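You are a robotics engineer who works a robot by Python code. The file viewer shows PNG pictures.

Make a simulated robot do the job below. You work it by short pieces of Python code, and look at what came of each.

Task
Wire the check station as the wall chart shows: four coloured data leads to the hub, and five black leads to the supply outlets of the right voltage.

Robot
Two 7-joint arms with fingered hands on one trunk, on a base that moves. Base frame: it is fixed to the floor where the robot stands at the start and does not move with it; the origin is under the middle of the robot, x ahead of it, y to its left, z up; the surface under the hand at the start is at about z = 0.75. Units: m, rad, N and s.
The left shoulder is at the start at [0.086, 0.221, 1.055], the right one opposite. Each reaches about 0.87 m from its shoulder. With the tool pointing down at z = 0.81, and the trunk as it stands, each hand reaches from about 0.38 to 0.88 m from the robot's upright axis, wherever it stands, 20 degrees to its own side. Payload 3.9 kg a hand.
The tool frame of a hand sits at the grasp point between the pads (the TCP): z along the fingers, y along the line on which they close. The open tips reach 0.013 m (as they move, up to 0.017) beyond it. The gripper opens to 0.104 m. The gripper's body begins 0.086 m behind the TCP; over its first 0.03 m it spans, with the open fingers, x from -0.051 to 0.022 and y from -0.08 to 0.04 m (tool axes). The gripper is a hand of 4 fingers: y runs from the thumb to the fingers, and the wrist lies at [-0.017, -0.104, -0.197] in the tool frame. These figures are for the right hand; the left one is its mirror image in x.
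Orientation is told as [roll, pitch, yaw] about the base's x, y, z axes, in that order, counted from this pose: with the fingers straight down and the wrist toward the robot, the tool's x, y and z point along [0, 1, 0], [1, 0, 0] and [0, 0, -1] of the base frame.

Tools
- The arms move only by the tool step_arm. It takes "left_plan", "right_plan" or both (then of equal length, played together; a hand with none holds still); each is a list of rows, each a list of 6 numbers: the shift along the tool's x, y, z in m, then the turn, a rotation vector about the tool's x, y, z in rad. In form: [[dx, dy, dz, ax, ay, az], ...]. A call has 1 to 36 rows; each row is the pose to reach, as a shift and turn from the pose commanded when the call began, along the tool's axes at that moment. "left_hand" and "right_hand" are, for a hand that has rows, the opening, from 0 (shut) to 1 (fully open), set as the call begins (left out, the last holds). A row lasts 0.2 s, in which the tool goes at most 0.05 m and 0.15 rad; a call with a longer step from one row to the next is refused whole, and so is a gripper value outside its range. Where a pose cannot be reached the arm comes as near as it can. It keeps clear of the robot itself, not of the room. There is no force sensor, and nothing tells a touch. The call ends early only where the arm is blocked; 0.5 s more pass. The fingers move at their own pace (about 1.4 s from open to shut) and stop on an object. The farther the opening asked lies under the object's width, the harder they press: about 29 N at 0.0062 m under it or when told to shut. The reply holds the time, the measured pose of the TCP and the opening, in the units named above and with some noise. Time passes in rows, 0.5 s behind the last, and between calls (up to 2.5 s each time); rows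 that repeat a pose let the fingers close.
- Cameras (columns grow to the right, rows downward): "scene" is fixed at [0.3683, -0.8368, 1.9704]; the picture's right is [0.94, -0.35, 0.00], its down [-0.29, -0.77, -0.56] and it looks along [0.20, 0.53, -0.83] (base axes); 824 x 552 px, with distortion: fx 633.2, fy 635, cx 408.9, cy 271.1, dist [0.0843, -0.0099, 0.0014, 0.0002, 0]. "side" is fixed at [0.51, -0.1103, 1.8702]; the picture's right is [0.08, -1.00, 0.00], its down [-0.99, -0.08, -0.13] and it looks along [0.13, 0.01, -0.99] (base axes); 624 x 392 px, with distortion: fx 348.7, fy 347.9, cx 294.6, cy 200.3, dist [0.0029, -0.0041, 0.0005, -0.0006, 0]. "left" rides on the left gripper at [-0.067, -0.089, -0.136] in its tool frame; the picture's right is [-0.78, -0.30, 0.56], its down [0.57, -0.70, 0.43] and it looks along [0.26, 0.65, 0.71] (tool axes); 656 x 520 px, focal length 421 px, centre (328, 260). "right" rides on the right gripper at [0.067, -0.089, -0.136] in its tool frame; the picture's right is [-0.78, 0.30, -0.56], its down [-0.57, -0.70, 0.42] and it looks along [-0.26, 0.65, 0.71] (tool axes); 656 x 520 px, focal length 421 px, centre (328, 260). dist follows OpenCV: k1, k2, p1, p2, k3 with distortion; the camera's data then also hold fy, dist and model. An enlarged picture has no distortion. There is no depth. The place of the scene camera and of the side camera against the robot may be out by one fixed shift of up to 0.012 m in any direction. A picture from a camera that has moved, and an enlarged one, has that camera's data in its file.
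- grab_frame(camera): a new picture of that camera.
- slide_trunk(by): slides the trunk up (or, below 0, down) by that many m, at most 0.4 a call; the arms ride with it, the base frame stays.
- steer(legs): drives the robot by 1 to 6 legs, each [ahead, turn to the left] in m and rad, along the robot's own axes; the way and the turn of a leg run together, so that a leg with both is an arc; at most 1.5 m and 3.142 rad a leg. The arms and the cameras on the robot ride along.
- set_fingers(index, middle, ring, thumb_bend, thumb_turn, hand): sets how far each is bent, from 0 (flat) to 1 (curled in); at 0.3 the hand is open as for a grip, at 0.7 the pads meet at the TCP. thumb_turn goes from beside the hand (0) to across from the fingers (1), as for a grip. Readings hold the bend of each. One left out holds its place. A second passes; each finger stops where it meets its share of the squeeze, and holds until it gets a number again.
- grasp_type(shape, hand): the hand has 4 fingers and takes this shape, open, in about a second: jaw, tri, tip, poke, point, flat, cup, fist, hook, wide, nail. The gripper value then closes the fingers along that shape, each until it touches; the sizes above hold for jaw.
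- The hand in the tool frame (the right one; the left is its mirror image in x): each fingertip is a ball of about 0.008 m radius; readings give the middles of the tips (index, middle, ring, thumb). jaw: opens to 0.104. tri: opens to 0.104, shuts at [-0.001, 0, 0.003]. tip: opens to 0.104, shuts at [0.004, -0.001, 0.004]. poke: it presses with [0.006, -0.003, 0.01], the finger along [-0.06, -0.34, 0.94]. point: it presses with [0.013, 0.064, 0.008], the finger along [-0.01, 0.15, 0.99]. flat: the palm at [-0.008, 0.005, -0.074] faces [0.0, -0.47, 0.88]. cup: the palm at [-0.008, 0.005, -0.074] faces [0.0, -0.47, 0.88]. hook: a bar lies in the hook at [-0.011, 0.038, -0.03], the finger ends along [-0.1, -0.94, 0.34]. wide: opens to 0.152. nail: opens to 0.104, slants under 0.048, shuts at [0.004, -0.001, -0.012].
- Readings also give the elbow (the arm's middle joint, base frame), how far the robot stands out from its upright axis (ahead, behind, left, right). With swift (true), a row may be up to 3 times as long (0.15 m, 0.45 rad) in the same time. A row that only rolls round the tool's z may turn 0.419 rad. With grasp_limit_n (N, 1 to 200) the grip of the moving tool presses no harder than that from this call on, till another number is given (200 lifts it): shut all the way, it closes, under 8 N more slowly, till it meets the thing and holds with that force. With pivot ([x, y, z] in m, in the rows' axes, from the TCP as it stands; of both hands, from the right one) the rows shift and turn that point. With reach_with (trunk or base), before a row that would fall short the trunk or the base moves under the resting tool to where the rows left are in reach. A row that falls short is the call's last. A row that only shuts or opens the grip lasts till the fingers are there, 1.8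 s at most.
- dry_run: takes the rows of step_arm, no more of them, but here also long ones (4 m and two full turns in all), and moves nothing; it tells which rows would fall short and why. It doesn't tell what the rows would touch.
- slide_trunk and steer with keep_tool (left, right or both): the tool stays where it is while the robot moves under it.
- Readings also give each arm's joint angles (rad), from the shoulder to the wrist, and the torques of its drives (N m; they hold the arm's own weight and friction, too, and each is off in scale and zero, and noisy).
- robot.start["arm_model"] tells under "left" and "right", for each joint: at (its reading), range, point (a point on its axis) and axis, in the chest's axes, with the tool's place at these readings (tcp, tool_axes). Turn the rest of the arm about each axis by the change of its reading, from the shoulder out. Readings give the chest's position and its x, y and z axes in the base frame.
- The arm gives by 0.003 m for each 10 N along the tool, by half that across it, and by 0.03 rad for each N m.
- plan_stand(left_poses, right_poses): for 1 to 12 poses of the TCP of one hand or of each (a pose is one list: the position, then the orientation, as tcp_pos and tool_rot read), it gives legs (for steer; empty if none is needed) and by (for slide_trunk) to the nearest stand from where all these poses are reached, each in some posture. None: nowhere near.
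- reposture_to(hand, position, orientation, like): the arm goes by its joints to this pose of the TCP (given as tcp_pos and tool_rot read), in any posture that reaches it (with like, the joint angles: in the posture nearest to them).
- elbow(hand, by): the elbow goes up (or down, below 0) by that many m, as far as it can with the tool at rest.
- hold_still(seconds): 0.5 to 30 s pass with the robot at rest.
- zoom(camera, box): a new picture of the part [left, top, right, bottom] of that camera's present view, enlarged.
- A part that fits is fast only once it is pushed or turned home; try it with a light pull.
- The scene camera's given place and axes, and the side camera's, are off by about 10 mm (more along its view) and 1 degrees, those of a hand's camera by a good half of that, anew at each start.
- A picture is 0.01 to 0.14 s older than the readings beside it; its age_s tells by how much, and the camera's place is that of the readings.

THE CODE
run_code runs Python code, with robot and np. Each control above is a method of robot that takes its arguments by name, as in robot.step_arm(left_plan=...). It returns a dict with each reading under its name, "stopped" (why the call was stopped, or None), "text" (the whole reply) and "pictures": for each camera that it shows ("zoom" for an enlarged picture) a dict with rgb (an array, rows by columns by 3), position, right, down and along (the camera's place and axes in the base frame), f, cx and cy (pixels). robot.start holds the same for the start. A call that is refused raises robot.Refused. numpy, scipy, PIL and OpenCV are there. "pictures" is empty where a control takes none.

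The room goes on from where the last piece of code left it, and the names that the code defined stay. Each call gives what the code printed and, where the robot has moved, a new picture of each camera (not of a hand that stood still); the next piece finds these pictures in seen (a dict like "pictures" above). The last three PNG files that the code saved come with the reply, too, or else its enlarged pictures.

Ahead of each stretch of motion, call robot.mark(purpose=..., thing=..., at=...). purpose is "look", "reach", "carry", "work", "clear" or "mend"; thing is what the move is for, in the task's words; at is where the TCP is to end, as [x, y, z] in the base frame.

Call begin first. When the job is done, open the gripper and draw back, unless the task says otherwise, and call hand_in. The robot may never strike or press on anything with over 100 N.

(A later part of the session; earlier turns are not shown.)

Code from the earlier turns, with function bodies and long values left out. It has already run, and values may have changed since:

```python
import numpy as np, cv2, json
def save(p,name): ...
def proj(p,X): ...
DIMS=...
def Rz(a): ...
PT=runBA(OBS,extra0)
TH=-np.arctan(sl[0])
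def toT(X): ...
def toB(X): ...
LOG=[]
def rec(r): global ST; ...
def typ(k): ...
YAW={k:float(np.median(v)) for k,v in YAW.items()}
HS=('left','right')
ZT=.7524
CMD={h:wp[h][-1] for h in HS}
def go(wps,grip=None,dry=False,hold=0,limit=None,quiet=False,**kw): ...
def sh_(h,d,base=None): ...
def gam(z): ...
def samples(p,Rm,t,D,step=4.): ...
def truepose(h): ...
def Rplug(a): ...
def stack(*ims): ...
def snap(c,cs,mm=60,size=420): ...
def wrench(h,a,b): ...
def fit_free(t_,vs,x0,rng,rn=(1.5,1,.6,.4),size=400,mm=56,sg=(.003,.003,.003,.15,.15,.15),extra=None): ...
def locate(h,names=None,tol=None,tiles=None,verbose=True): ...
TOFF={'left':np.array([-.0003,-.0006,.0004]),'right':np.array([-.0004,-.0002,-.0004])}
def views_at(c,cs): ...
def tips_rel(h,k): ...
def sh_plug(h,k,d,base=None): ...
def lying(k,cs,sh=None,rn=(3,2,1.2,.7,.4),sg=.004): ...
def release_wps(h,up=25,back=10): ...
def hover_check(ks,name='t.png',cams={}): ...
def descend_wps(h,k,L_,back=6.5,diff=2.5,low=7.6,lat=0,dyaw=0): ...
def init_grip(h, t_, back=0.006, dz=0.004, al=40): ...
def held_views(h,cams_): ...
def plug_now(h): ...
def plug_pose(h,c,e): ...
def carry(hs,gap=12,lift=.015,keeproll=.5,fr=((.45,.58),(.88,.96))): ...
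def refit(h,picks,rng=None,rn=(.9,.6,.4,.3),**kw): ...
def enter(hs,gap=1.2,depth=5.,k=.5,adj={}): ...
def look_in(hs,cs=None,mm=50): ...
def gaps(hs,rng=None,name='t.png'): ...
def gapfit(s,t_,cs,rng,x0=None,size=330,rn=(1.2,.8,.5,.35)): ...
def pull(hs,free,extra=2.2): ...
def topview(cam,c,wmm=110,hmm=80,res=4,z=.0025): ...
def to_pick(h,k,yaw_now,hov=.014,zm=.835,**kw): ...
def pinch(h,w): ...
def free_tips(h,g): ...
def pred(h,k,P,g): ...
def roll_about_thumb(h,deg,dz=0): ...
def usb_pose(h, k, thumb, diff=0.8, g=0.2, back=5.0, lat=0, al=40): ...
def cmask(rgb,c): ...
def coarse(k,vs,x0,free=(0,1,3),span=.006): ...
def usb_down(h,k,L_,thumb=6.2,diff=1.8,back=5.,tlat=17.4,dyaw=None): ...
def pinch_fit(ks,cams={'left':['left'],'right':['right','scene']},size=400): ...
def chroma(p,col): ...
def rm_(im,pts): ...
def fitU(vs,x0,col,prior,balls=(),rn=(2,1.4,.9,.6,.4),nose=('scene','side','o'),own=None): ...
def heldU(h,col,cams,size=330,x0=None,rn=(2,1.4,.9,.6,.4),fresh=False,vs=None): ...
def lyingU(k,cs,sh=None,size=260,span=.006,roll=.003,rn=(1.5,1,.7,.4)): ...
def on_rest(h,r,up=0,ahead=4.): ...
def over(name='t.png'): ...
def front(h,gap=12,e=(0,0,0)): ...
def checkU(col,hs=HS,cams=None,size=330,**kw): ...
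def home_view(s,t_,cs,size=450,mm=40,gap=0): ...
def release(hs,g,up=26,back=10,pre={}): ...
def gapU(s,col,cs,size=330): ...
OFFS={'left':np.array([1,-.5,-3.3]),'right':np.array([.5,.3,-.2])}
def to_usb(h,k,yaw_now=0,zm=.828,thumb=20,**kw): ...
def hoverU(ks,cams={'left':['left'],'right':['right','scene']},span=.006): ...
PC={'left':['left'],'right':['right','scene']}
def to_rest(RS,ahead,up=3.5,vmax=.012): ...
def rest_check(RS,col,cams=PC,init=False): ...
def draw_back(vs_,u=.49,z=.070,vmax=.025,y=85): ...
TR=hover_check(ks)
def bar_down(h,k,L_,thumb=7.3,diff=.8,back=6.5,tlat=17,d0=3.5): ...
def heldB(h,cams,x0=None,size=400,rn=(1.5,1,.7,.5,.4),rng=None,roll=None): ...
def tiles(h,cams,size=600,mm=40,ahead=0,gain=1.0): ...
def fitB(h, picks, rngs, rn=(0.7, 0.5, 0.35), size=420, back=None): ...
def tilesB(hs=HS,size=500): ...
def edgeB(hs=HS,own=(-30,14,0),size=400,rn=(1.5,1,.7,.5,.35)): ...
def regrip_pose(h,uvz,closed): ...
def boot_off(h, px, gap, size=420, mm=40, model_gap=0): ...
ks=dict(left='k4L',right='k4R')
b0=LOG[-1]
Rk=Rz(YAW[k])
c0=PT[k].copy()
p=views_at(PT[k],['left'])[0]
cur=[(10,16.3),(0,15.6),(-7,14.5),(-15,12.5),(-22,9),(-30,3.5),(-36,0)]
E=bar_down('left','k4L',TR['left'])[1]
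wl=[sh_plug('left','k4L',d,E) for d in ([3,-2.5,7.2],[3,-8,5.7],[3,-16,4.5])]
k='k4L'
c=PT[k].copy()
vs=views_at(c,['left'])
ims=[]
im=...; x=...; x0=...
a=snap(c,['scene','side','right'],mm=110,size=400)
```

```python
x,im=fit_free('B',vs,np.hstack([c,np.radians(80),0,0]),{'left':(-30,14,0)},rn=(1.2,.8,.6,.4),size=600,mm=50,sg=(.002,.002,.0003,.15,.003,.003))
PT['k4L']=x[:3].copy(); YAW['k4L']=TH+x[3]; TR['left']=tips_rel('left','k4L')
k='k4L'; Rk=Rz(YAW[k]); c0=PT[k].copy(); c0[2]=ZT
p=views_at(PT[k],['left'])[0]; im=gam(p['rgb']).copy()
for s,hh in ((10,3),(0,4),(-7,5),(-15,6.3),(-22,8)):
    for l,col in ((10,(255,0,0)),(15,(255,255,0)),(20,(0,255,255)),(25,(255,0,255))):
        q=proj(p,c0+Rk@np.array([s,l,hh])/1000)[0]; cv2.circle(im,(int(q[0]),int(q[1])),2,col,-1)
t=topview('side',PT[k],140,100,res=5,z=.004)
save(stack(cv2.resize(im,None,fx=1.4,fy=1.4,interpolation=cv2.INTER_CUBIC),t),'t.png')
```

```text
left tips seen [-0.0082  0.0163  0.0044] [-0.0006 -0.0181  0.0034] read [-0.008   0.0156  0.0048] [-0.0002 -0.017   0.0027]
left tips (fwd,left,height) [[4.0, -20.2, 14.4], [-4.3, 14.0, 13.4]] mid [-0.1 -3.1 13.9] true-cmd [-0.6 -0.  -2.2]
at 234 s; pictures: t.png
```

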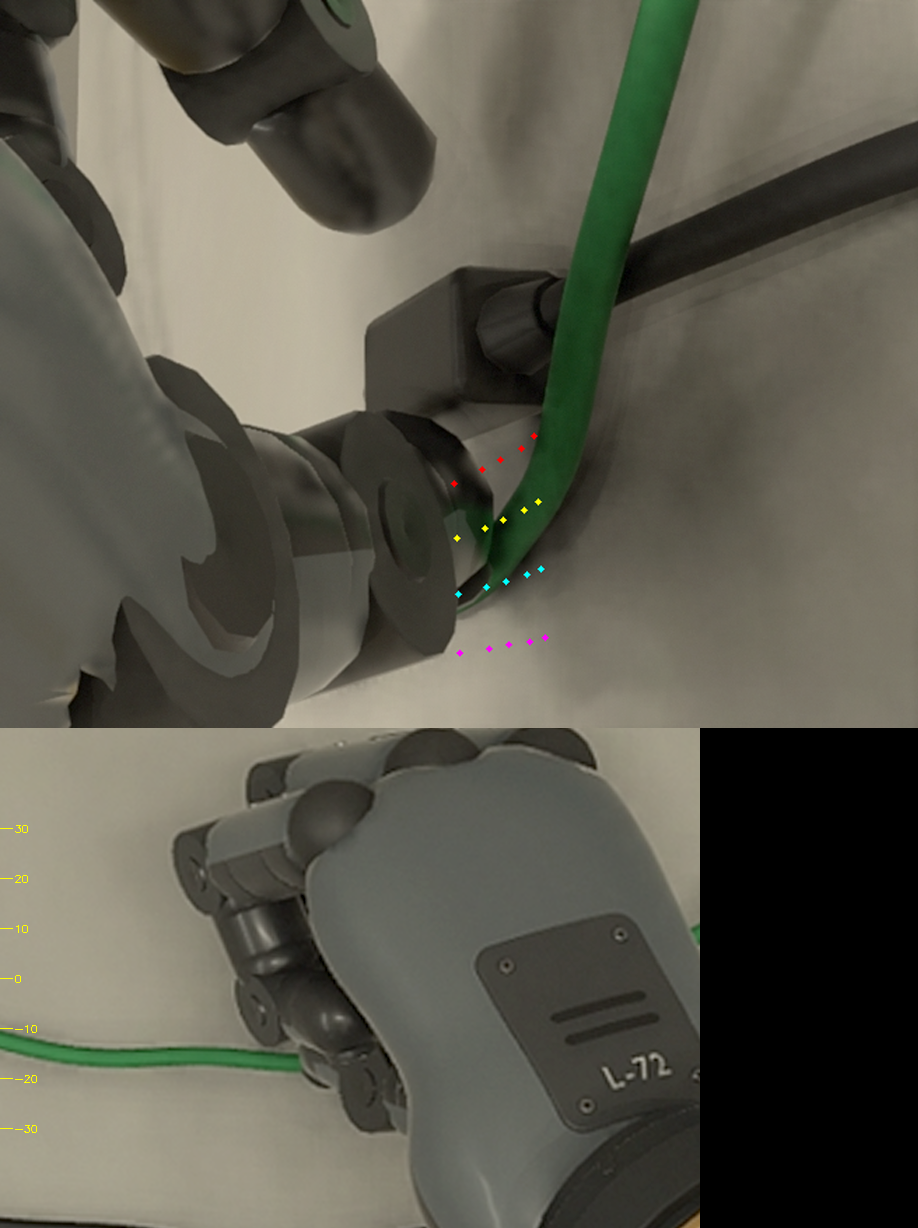

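```python
wl=[sh_plug('left','k4L',d) for d in ([0,6.5,-.3],[0,7.5,1],[-1,6,5])]
robot.mark(purpose='mend',thing='green lead lying beside the black plug',at=wl[-1][0].tolist())
go({'left':wl},grip={'left':.3},vmax=.004,ease=False)
locate('left'); TR['left']=tips_rel('left','k4L')
def cordview(h,k,ss=((10,3),(0,4),(-7,5),(-15,6.3),(-22,8)),ls=(10,15,20,25,30)):
    Rk=Rz(YAW[k]); c0=PT[k].copy(); c0[2]=ZT; sg=1 if h=='left' else -1
    p=views_at(PT[k]+Rk@[0,sg*.008,0],[h])[0]; im=gam(p['rgb']).copy(); D=DIMS[typ(k)]
    for s,hh in ss:
        for l,col in zip(ls,((255,0,0),(255,255,0),(0,255,255),(255,0,255),(255,255,255))):
            q=proj(p,c0+Rk@np.array([s,sg*l,hh])/1000)[0]; cv2.circle(im,(int(q[0]),int(q[1])),2,col,-1)
    _,polys=samples(p,Rplug(np.array([YAW[k]-TH,0,0])),PT[k],D)
    for po in polys: cv2.polylines(im,[np.round(po[:,0]*16).astype(np.int32)],True,(255,0,255),1,cv2.LINE_AA,4)
    return im
save(np.hstack([cordview('left','k4L'),topview('side',PT['k4L'],130,104,res=5,z=.004)]),'t.png')
```

```text
left 4 rows; cam-cmd [ 0.5 -0.6 -4.8] tcp-cmd [-0.1 -1.6 -5.6] deg [-0.29 -0.17  0.3 ] w 0.0268 tips [-0.009, 0.0224, 0.0048] [-0.0004, -0.024, 0.0038]
left located scP:37/0.05 prD:24/0.03 prP:20/0.09 shift [-0.49 -0.33  0.39] mrad [-0.3 -1.  -0.3]
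left tips seen [-0.0087  0.0224  0.0047] [-0.0003 -0.0244  0.0039] read [-0.009   0.0224  0.0048] [-0.0004 -0.024   0.0038]
left tips (fwd,left,height) [[4.4, -20.6, 18.0], [-7.9, 25.2, 15.0]] mid [-1.7  2.3 16.5] true-cmd [-0.  -0.9 -4.3]
at 235 s; pictures: scene, left, side, t.png
```

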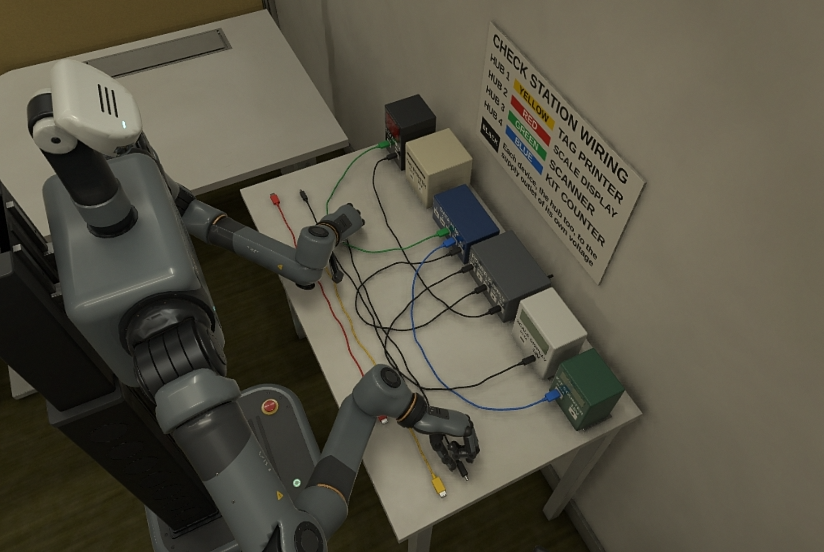

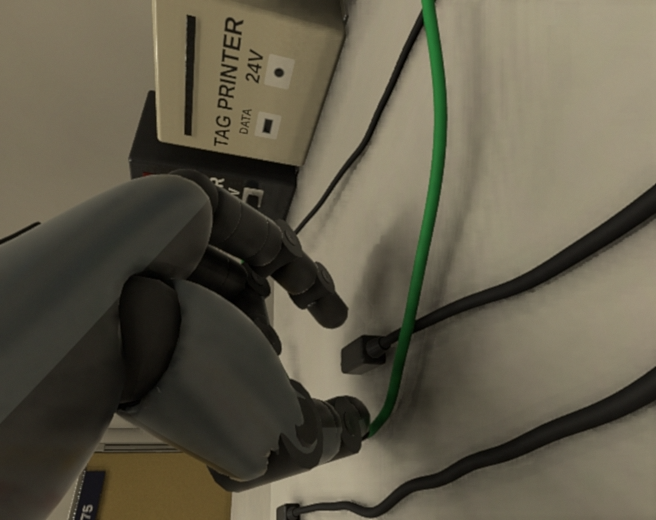

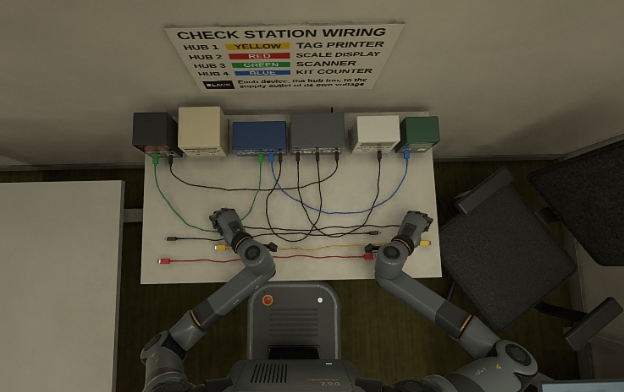

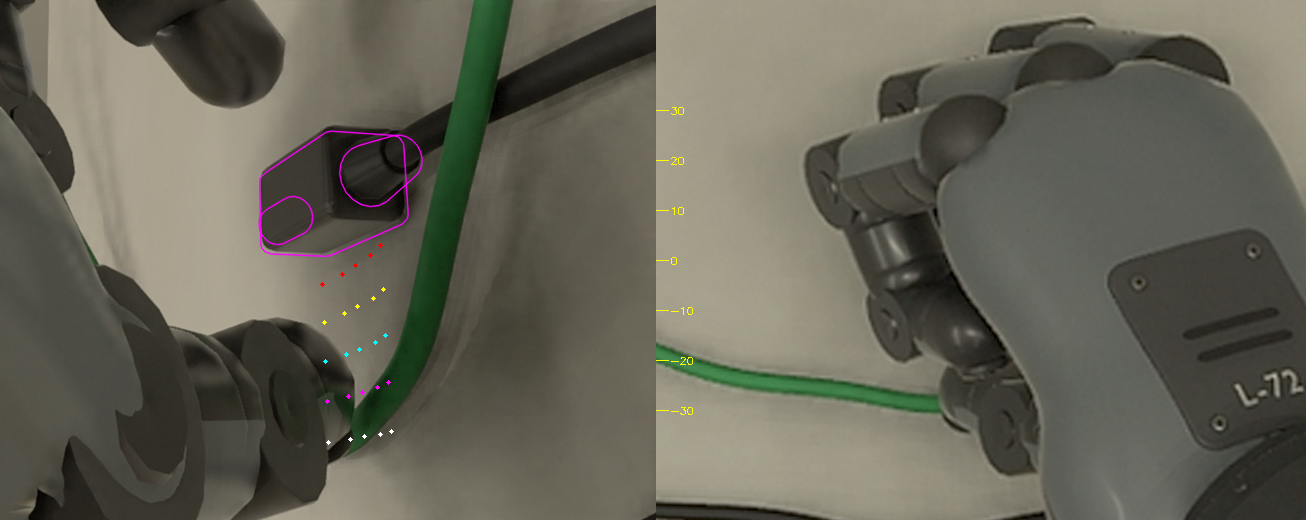

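```python
k='k4L'; c=PT[k].copy(); vs=views_at(c,['left'])
x,im=fit_free('B',vs,np.hstack([c,YAW[k]-TH,0,0]),{'left':(-30,14,0)},rn=(1.2,.8,.6,.4),size=400,mm=50,sg=(.001,.001,.0003,.15,.003,.003))
print(np.round(toT(x[:3]-c)*1000,1),np.round(np.degrees(x[3:]),1)); PT[k]=x[:3].copy(); YAW[k]=TH+x[3]
X,T=truepose('left'); tv=np.array([[-.0082,.0163,.0044],[-.0006,-.0181,.0034]]); W=tv@T.T+X; L_=(W-PT[k])@Rz(YAW[k])*1000; L_[:,2]=(W[:,2]-ZT)*1000; print(np.round(L_,1))
keep=ST['left_fingertips']; ST['left_fingertips']=[list(tv[0]-TOFF['left']),keep[1],keep[2],list(tv[1]-TOFF['left'])]
wl=bar_down('left',k,L_,thumb=8.0,tlat=16,back=5.5); ST['left_fingertips']=keep
wr=bar_down('right','k4R',TR['right'],thumb=7.3)
robot.mark(purpose='reach',thing='black lead for the tag printer',at=wl[-1][0].tolist())
go({'left':[sh_('left',[0,0,3.5]),(wl[0][0]+[0,0,.005],wl[0][1])]},vmax=.012,ease=False)
go({'left':wl,'right':wr},grip={'left':.18},vmax=.007,ease=False)
for h in HS: locate(h,verbose=False); TR[h]=tips_rel(h,ks[h]); print('  F',np.round(wrench(h,b0,LOG[-1])[0],1))
save(np.hstack([cordview('left','k4L'),cordview('right','k4R')]),'t.png')
```

```text
[ 1.   0.8 -0.3] [80.6  0.8  0. ]
[[  1.2 -14.2  17.3]
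 [ -6.8  20.2  16.3]]
left dyaw -7.4 roll 0.4 move [ 0.5 -4.2 -8.3]
right dyaw 0.8 roll -2.2 move [  1.8   0.2 -13.4]
left 2 rows; cam-cmd [-1.4 -1.3 -4.6] tcp-cmd [-1.3 -1.3 -6.5] deg [-0.34 -0.07 -0.05] w 0.0269 tips [-0.009, 0.0224, 0.0048] [-0.0004, -0.024, 0.0038]
left 3 rows; cam-cmd [ 0.  -1.1 -1.3] tcp-cmd [-0.2 -1.2 -3. ] deg [-0.17 -0.15  0.03] w 0.0168 tips [-0.0077, 0.0168, 0.0045] [0.0002, -0.0169, 0.0036]
right 3 rows; cam-cmd [-0.2  0.4 -0.9] tcp-cmd [0.2 0.4 0.2] deg [-0.14 -0.34  0.08] w 0.0188 tips [0.0083, 0.0164, 0.0044] [-0.0008, -0.0183, 0.0029]
left tips seen [-0.0082  0.0173  0.0044] [-0.0003 -0.0171  0.0039] read [-0.0077  0.0168  0.0045] [ 0.0002 -0.0169  0.0036]
left tips (fwd,left,height) [[-2.6, -19.4, 10.3], [-5.4, 15.6, 9.3]] mid [-4.  -1.9  9.8] true-cmd [-0.5 -0.7 -2.9]
  F [ 1.8  1.7 -3.2]
right tips seen [0.0072 0.0166 0.0038] [-0.0009 -0.0184  0.0029] read [0.0083 0.0164 0.0044] [-0.0008 -0.0183  0.0029]
right tips (fwd,left,height) [[-2.5, 17.4, 9.6], [-5.9, -18.4, 9.3]] mid [-4.2 -0.5  9.4] true-cmd [-0.   0.2  0. ]
  F [ 1.2  0.  -3.2]
at 237 s; pictures: scene, right, left, side, t.png
```

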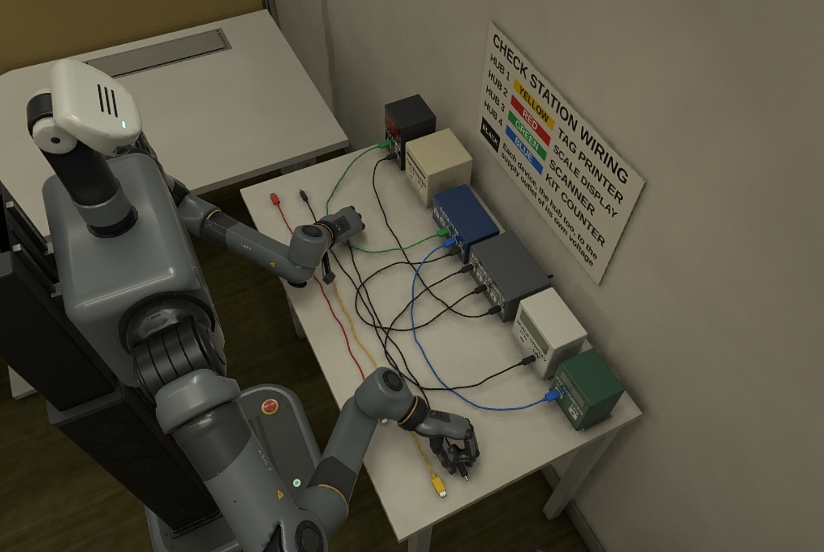

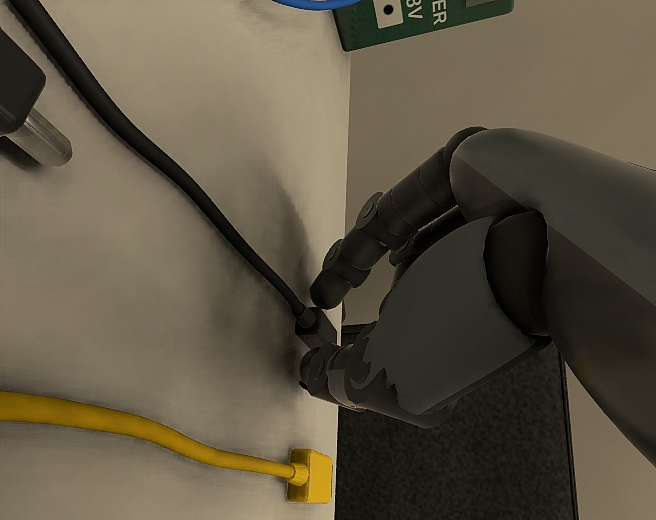

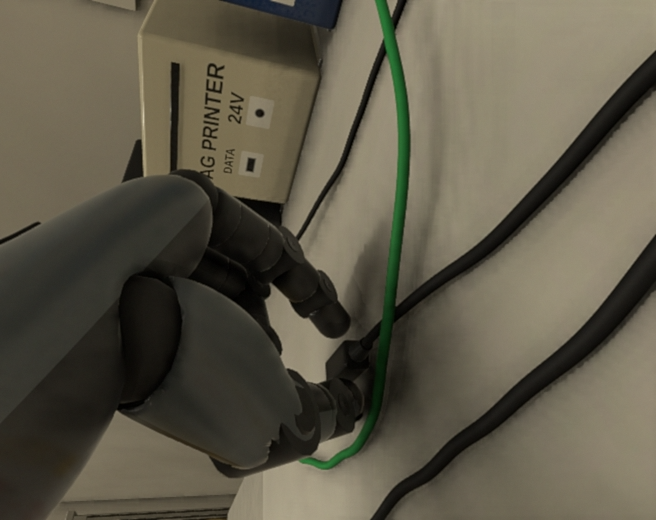

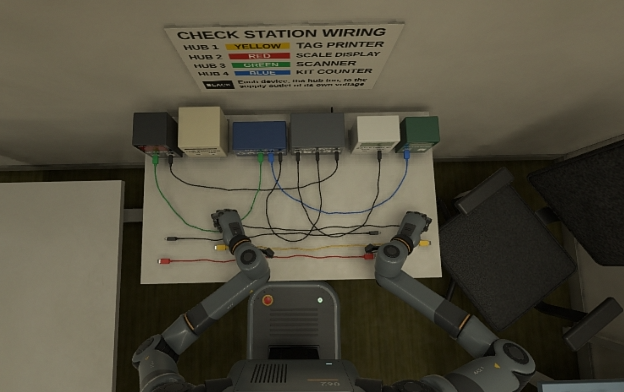

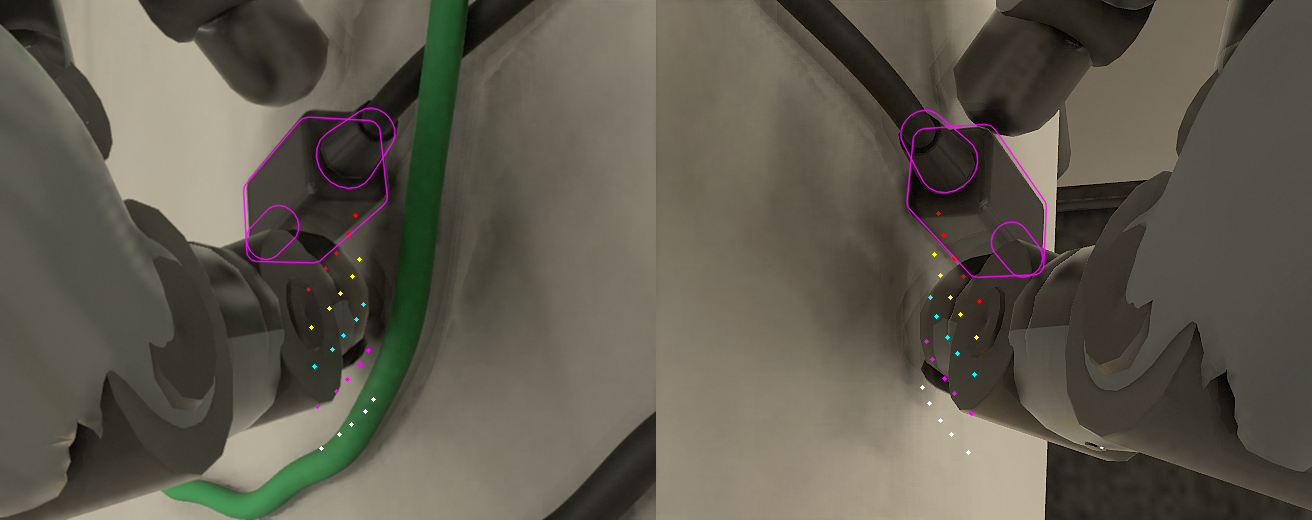

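```python
wp={'left':[sh_plug('left','k4L',[0,.8,0])],'right':[CMD['right']]}
robot.mark(purpose='reach',thing='black lead for the tag printer',at=wp['left'][-1][0].tolist())
go(wp,grip={h:0 for h in HS},limit=20,hold=2)
ims=[]
for h in HS:
    locate(h,verbose=False); init_grip(h,'B',back=.005); x,im=heldB(h,PC[h]); ims.append(im)
save(np.hstack(ims),'t.png')
```

```text
left 2 rows; cam-cmd [-0.5 -0.7 -3.2] tcp-cmd [ 0.9 -1.  -4.5] deg [-0.37 -0.09  0.05] w 0.0083 tips [-0.0079, 0.01, 0.0044] [0.002, -0.0106, 0.0019]
right 2 rows; cam-cmd [-0.4  0.7 -1.2] tcp-cmd [ 0.   0.7 -0.1] deg [-0.11 -0.45  0.07] w 0.0083 tips [0.0084, 0.0107, 0.0032] [-0.0029, -0.0091, 0.0017]
left tips seen [-0.0076  0.011   0.0037] [ 0.0012 -0.0109  0.0024] read [-0.0079  0.01    0.0044] [ 0.002  -0.0106  0.0019]
left centre [0.5865 0.0745 0.7574] height 6.5 ypr [76.  -1.   6.5] tips in plug [[-3.7, -11.1, 4.6], [-5.1, 12.5, 4.4]]
right tips seen [0.0068 0.0102 0.0029] [-0.0037 -0.01    0.0019] read [0.0084 0.0107 0.0032] [-0.0029 -0.0091  0.0017]
right centre [ 0.5589 -0.5705  0.7594] height 8.4 ypr [-85.5  -3.2  -2.3] tips in plug [[-4.7, 11.9, 1.6], [-4.8, -10.7, 4.5]]
at 239 s; pictures: scene, right, left, side, t.png
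```

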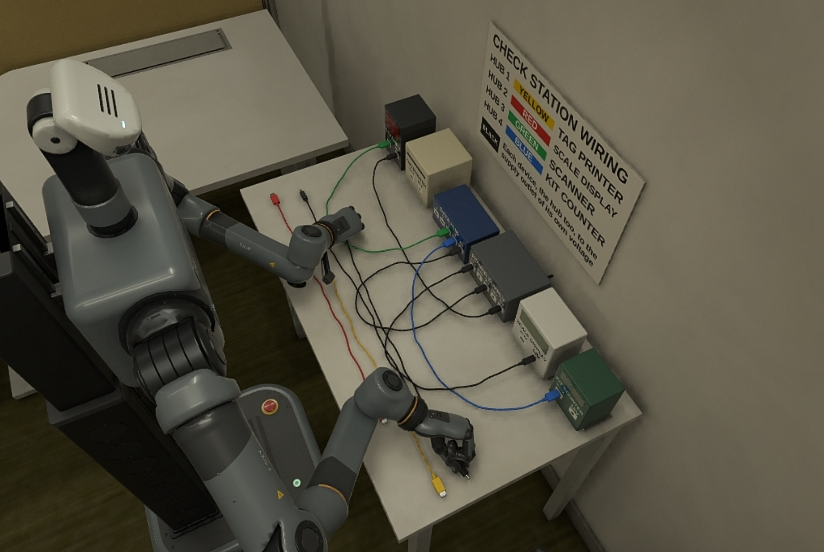

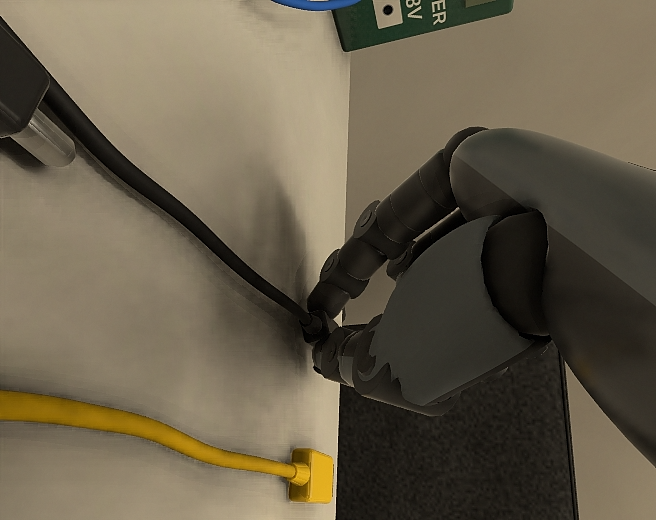

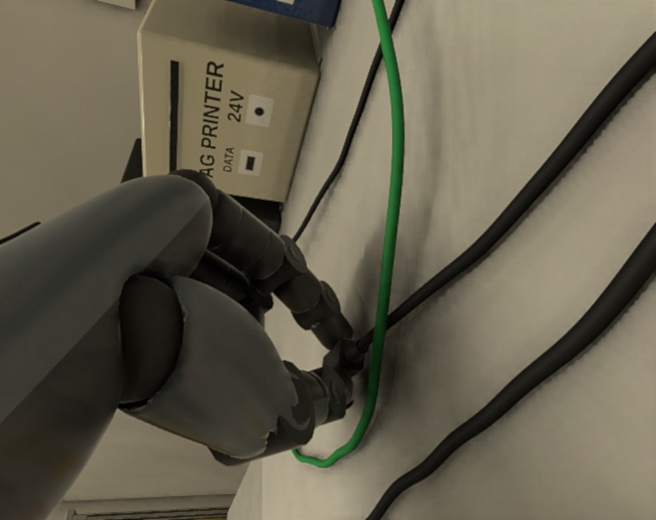

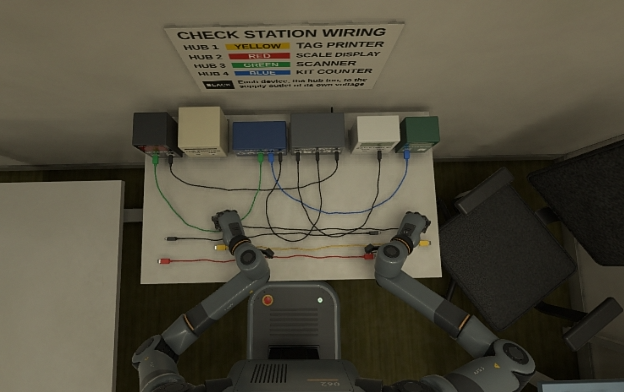

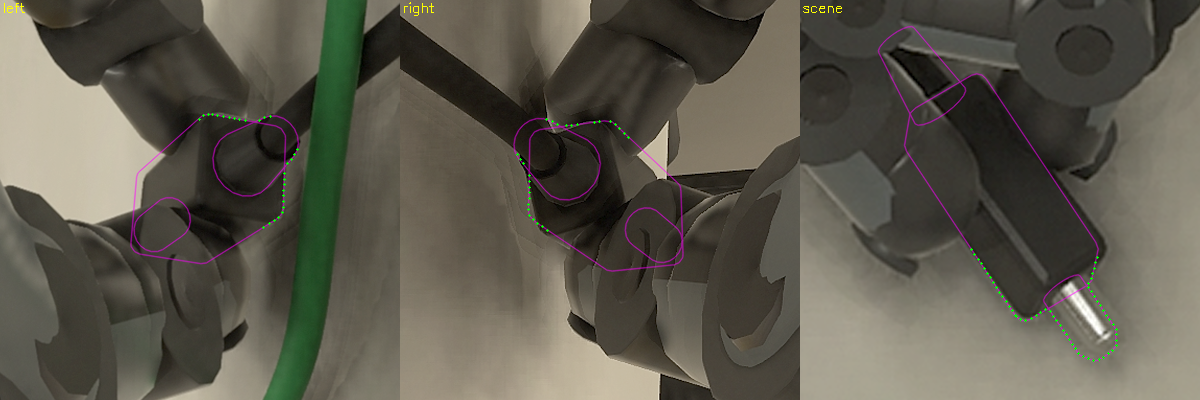

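```python
cl,el=plug_now('left'); cr,er=plug_now('right'); print(cl,el,cr,er,np.linalg.norm(cl-cr))
P_={'left':[([cl[0]-.002,cl[1]-.003,ZT+.042],[77,0,4]),([.568,.069,ZT+.066],[79,0,3]),([.552,.068,ZT+.070],[80,0,3])],
    'right':[([cr[0]-.008,cr[1]+.004,ZT+.045],[-88,0,-2]),([.48,-.559,ZT+.068],[-92,0,-1]),([.405,-.549,ZT+.070],[-96,0,0])]}
for a,b in zip(P_['left'],P_['right']): print(round(np.linalg.norm(np.array(a[0])-b[0]),4))
wp={h:[plug_pose(h,c,np.array(e,float)) for c,e in P_[h]] for h in HS}
go(wp,dry=True,vmax=.028)
```

```text
[0.5865 0.0745 0.7574] [76.0229 -1.0495  6.5426] [ 0.5589 -0.5705  0.7594] [-85.5023  -3.2442  -2.2807] 0.6455393958508443
0.6388
0.6341
0.6343
9 rows; every row is in reach
at 239 s; pictures: scene, side
```

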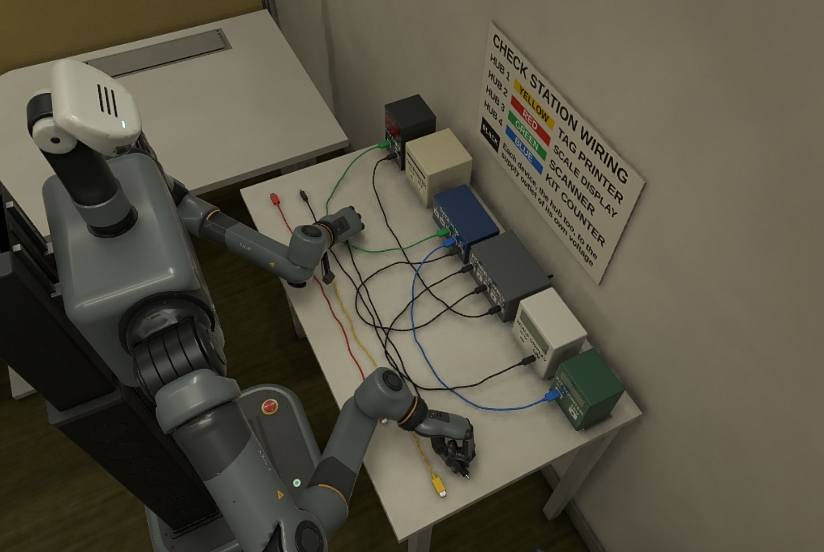

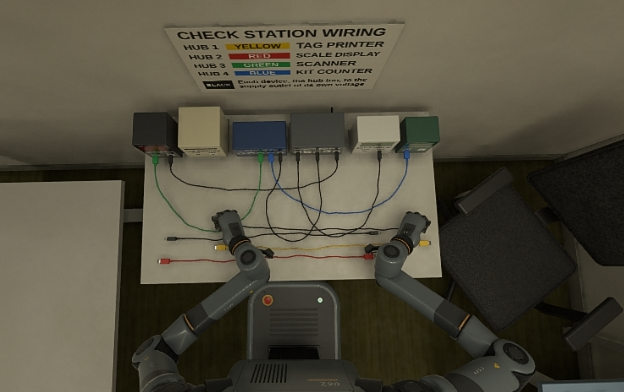

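```python
robot.mark(purpose='carry',thing='black lead for the tag printer',at=wp['right'][-1][0].tolist())
go(wp,vmax=.026)
over('o.png')
z=robot.zoom(camera='scene',box=[250,170,560,480])['pictures']['zoom']['rgb']; save(cv2.resize(z,None,fx=1.5,fy=1.5,interpolation=cv2.INTER_CUBIC),'t.png')
```

```text
left 9 rows; cam-cmd [ 2.9  0.2 -4.1] tcp-cmd [ 2.   1.6 -4.1] deg [-0.29  0.04 -0.16] w 0.0084 tips [-0.0073, 0.0113, 0.0049] [0.0011, -0.0109, 0.0021]
right 9 rows; cam-cmd [ 0.6 -1.3 -2. ] tcp-cmd [ 0.3 -1.5 -0.9] deg [-0.07 -0.52 -0.11] w 0.008 tips [0.0079, 0.0108, 0.0035] [-0.0007, -0.0108, 0.0029]
at 242 s; pictures: scene, right, left, side, o.png, t.png
```

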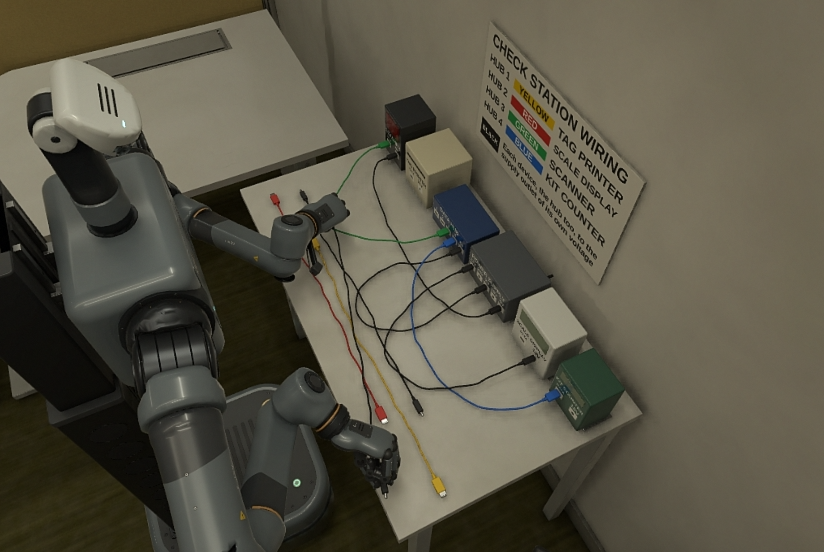

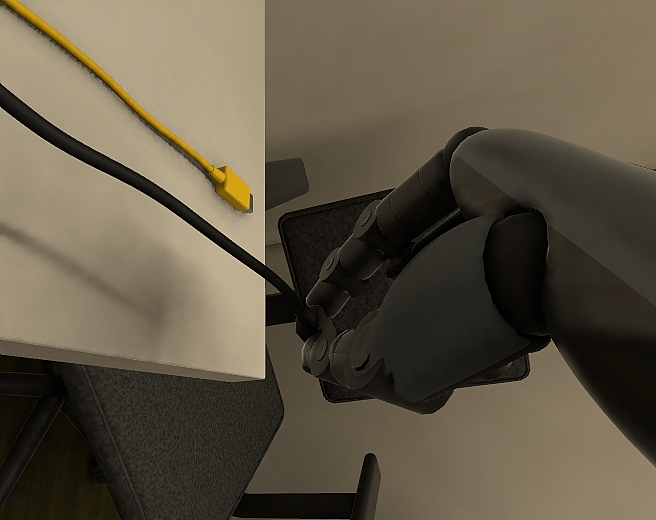

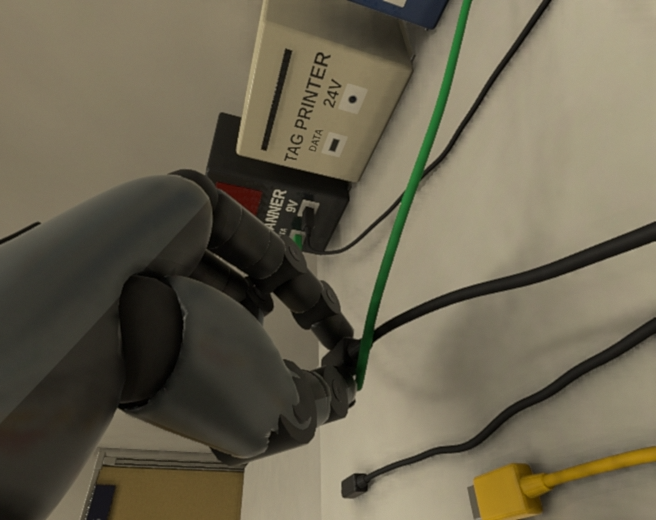

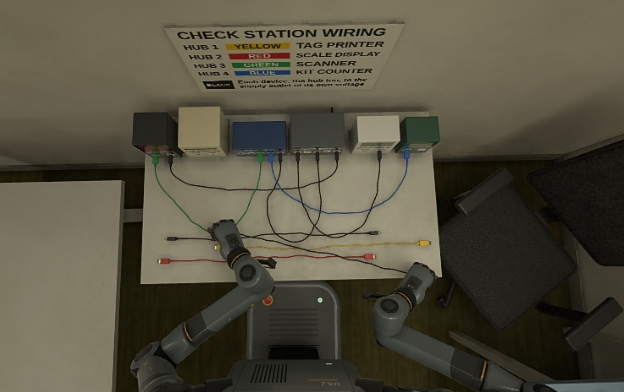

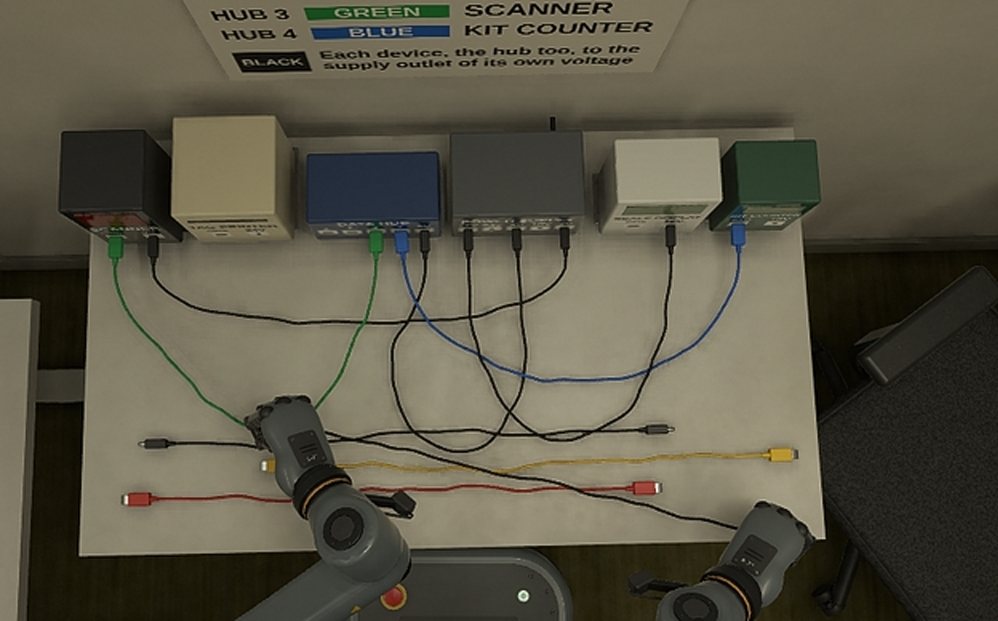

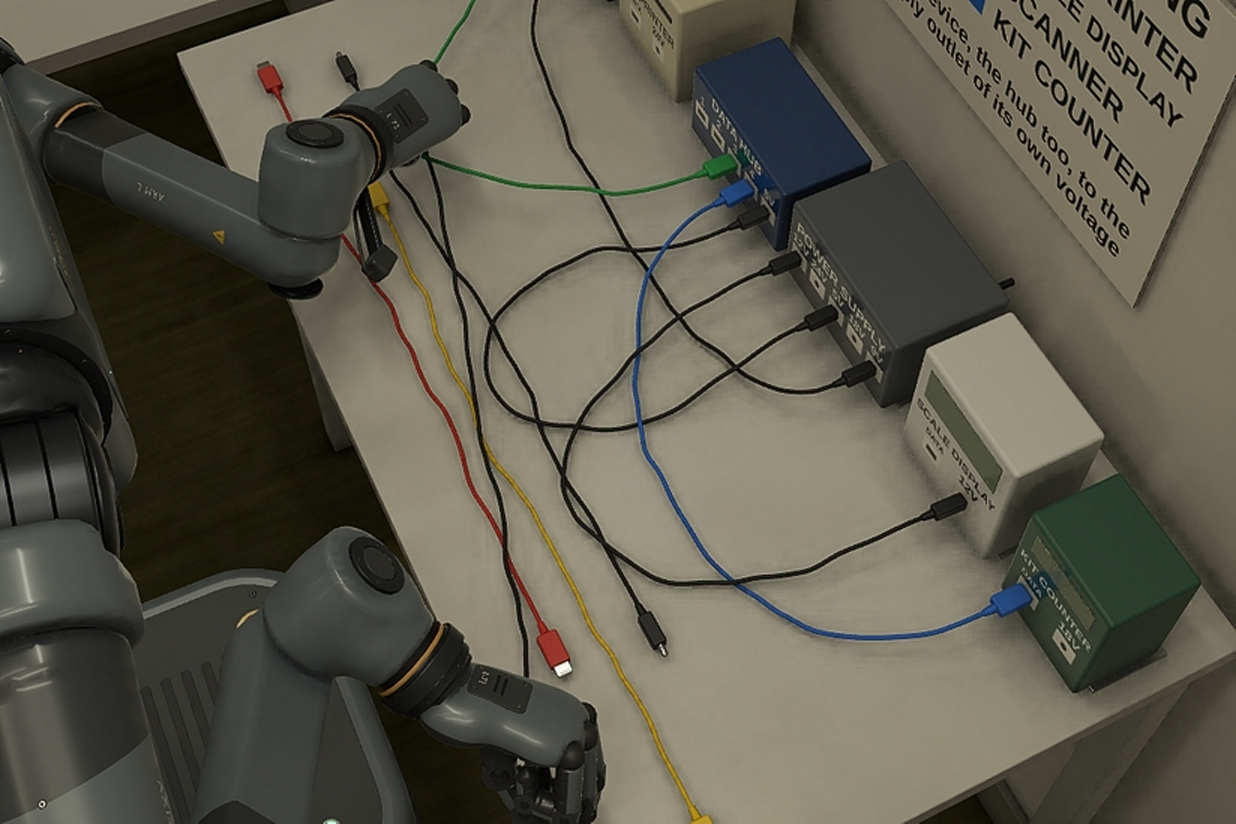

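```python
OFF={h:OFFS[h].copy() for h in HS}
P_={'left':[([.572,.072,ZT+.088],[60,-12,2]),([.655,.082,ZT+.088],[24,-14,0])],
    'right':[([.53,-.49,ZT+.080],[-72,0,0]),([.645,-.32,ZT+.080],[-32,0,0])]}
wp={h:[plug_pose(h,c,np.array(e,float)) for c,e in P_[h]] for h in HS}
r=go(wp,dry=True,vmax=.036)
if 'every row' in r['text']:
    robot.mark(purpose='carry',thing='black lead for the tag printer',at=front('left',10)[0].tolist())
    go(wp,vmax=.036)
    over('o.png')
    z=robot.zoom(camera='scene',box=[250,130,560,440])['pictures']['zoom']['rgb']; save(cv2.resize(z,None,fx=1.3,fy=1.3,interpolation=cv2.INTER_CUBIC),'t.png')
```

```text
10 rows; every row is in reach
left 10 rows; cam-cmd [ 0.2  0.5 -3.4] tcp-cmd [ 0.9  2.  -4.8] deg [-0.49 -0.13  0.3 ] w 0.0072 tips [-0.0089, 0.0102, 0.0038] [0.0011, -0.0109, 0.0021]
right 10 rows; cam-cmd [-2.2 -3.5 -2.3] tcp-cmd [-1.7 -5.  -1.7] deg [ 0.05 -0.34  0.04] w 0.0087 tips [0.0079, 0.0108, 0.0035] [0.0019, -0.0113, 0.0016]
at 245 s; pictures: scene, right, left, side, o.png, t.png
```

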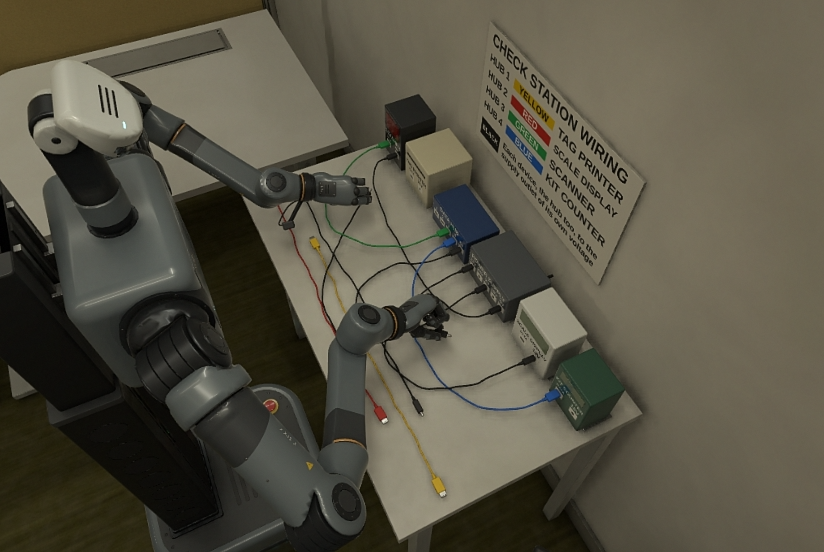

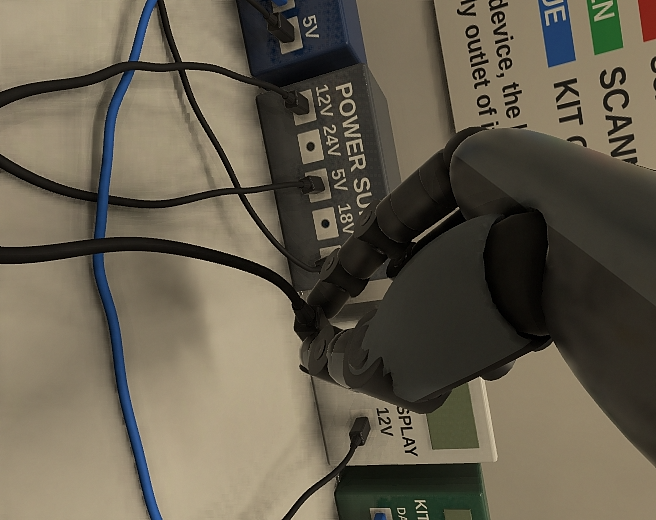

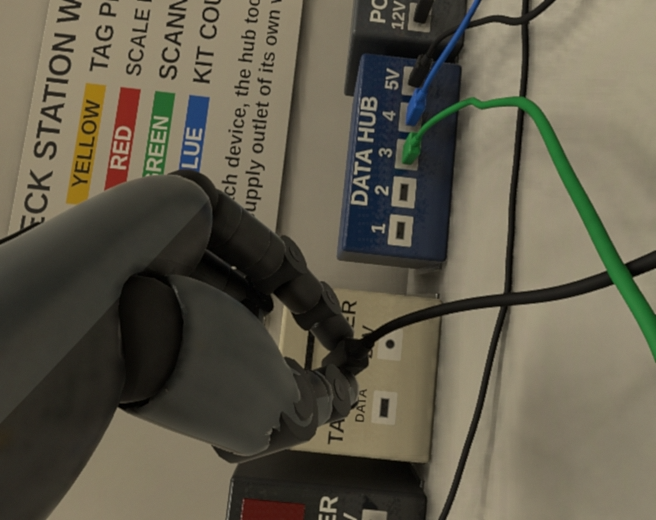

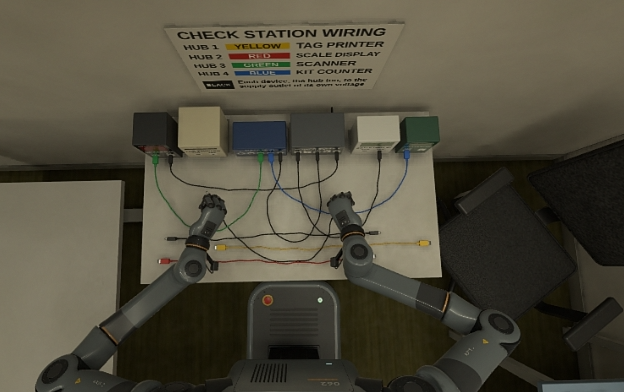

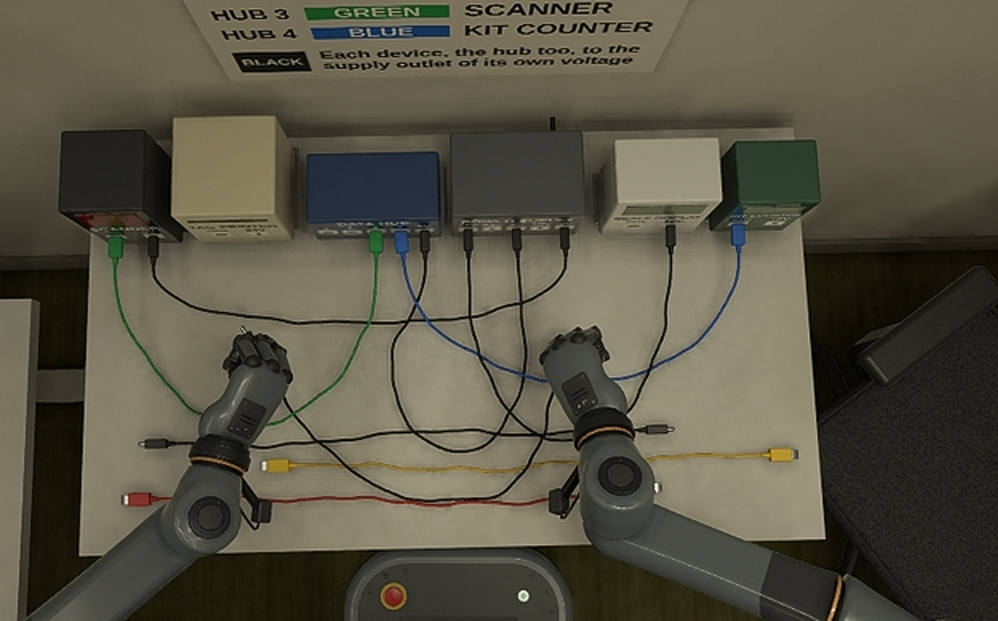

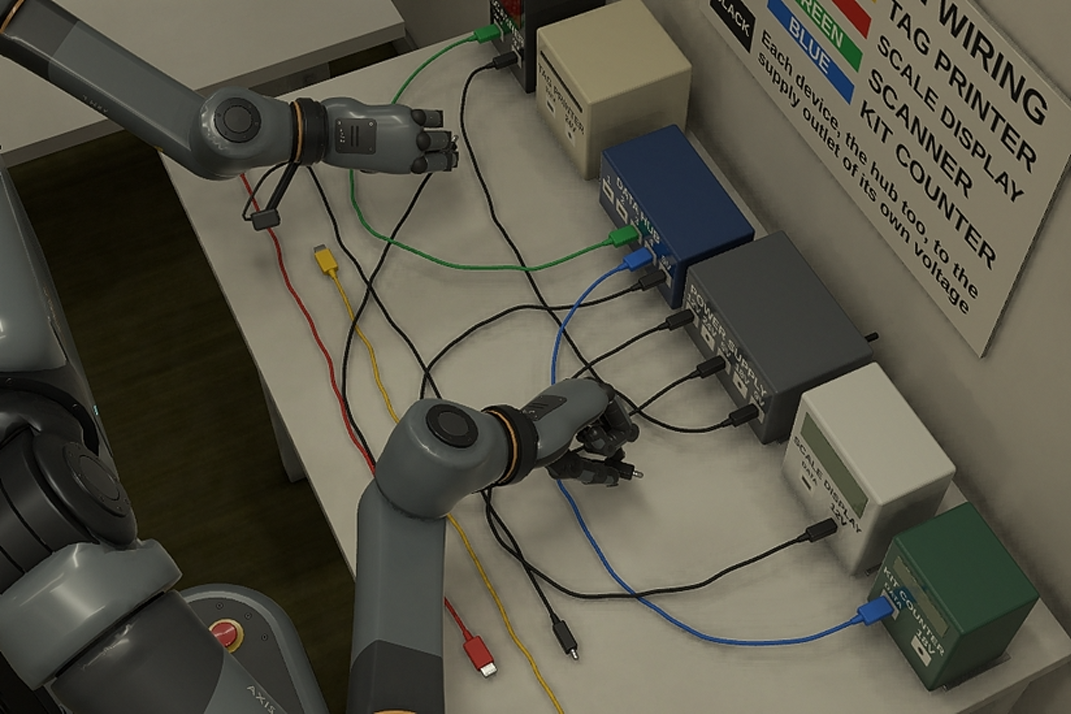

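```python
for h in HS: locate(h,verbose=False)
save(stack(tiles('left',['left','side','scene'],size=440),tiles('right',['right','scene','side'],size=440)),'t.png')
```

```text
at 245 s; pictures: t.png
```

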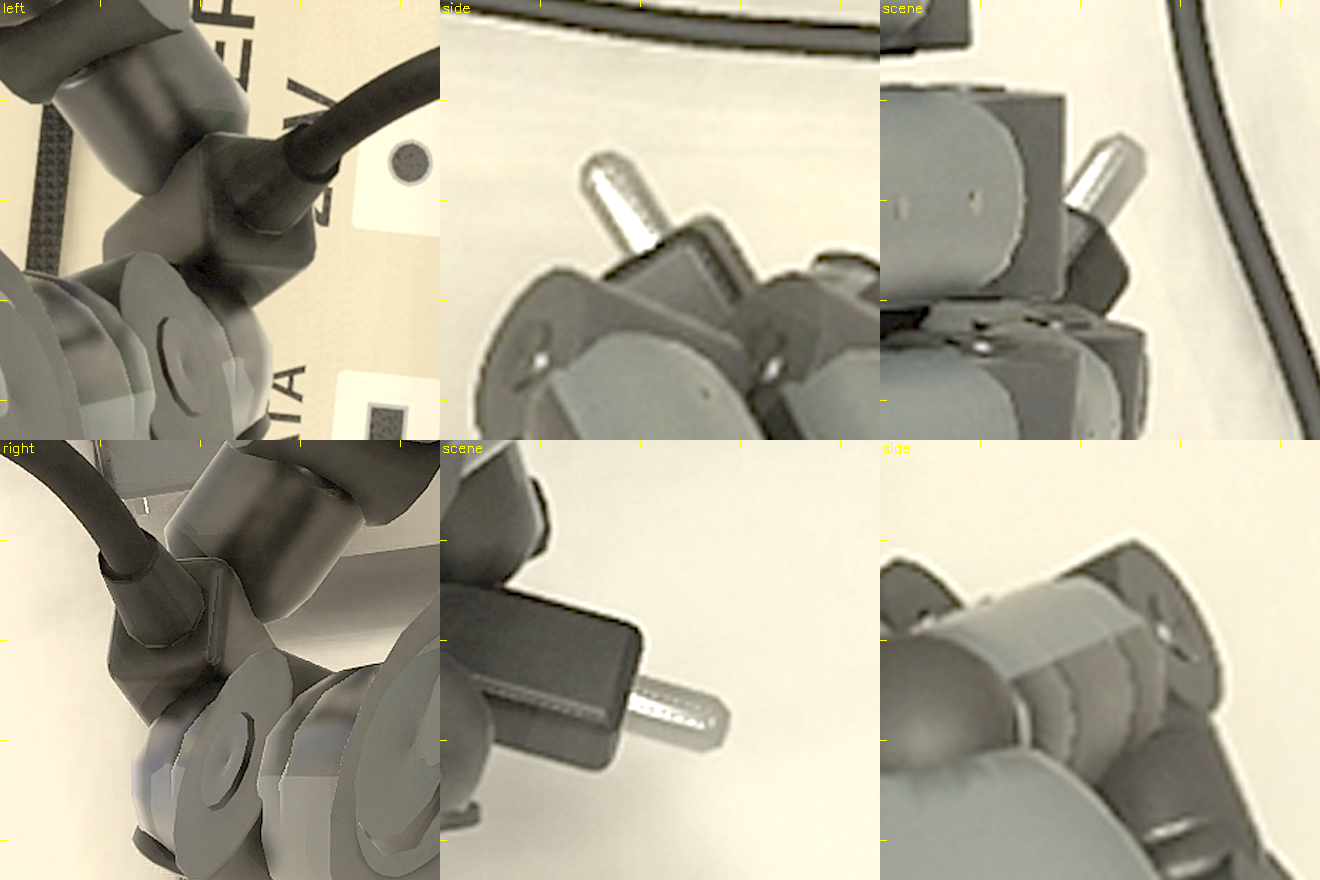

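```python
xl,a=fitB('left',[('left','boot',(313,153)),('left','rti',(210,137)),('left','rbt',(311,258)),('side','nose',(165,177)),('scene','nose',(240,160))],{'left':(-30,14,0),'side':(10,30,0),'scene':(14,30,0)})
xr,b=fitB('right',[('right','boot',(127,115)),('right','rti',(225,122)),('right','rbt',(112,225)),('scene','nose',(266,283)),('scene','fti',(197,190)),('scene','fbt',(166,326))],{'right':(-30,14,0),'scene':(0,30,0)})
save(stack(a,b),'t.png')
```

```text
left nose-socket [-129.09    7.48   52.61] ypr [ 30.2 -16.5  -0.9] tips in plug [[-4.5, -10.6, 4.1], [-2.8, 12.8, 4.6]] [40, 34, 24]
right nose-socket [-142.91 -125.66   33.73] ypr [-42.8   1.9   5.5] tips in plug [[-5.4, 12.3, 2.5], [-5.5, -10.5, 5.2]] [31, 77, 0]
at 245 s; pictures: t.png
```

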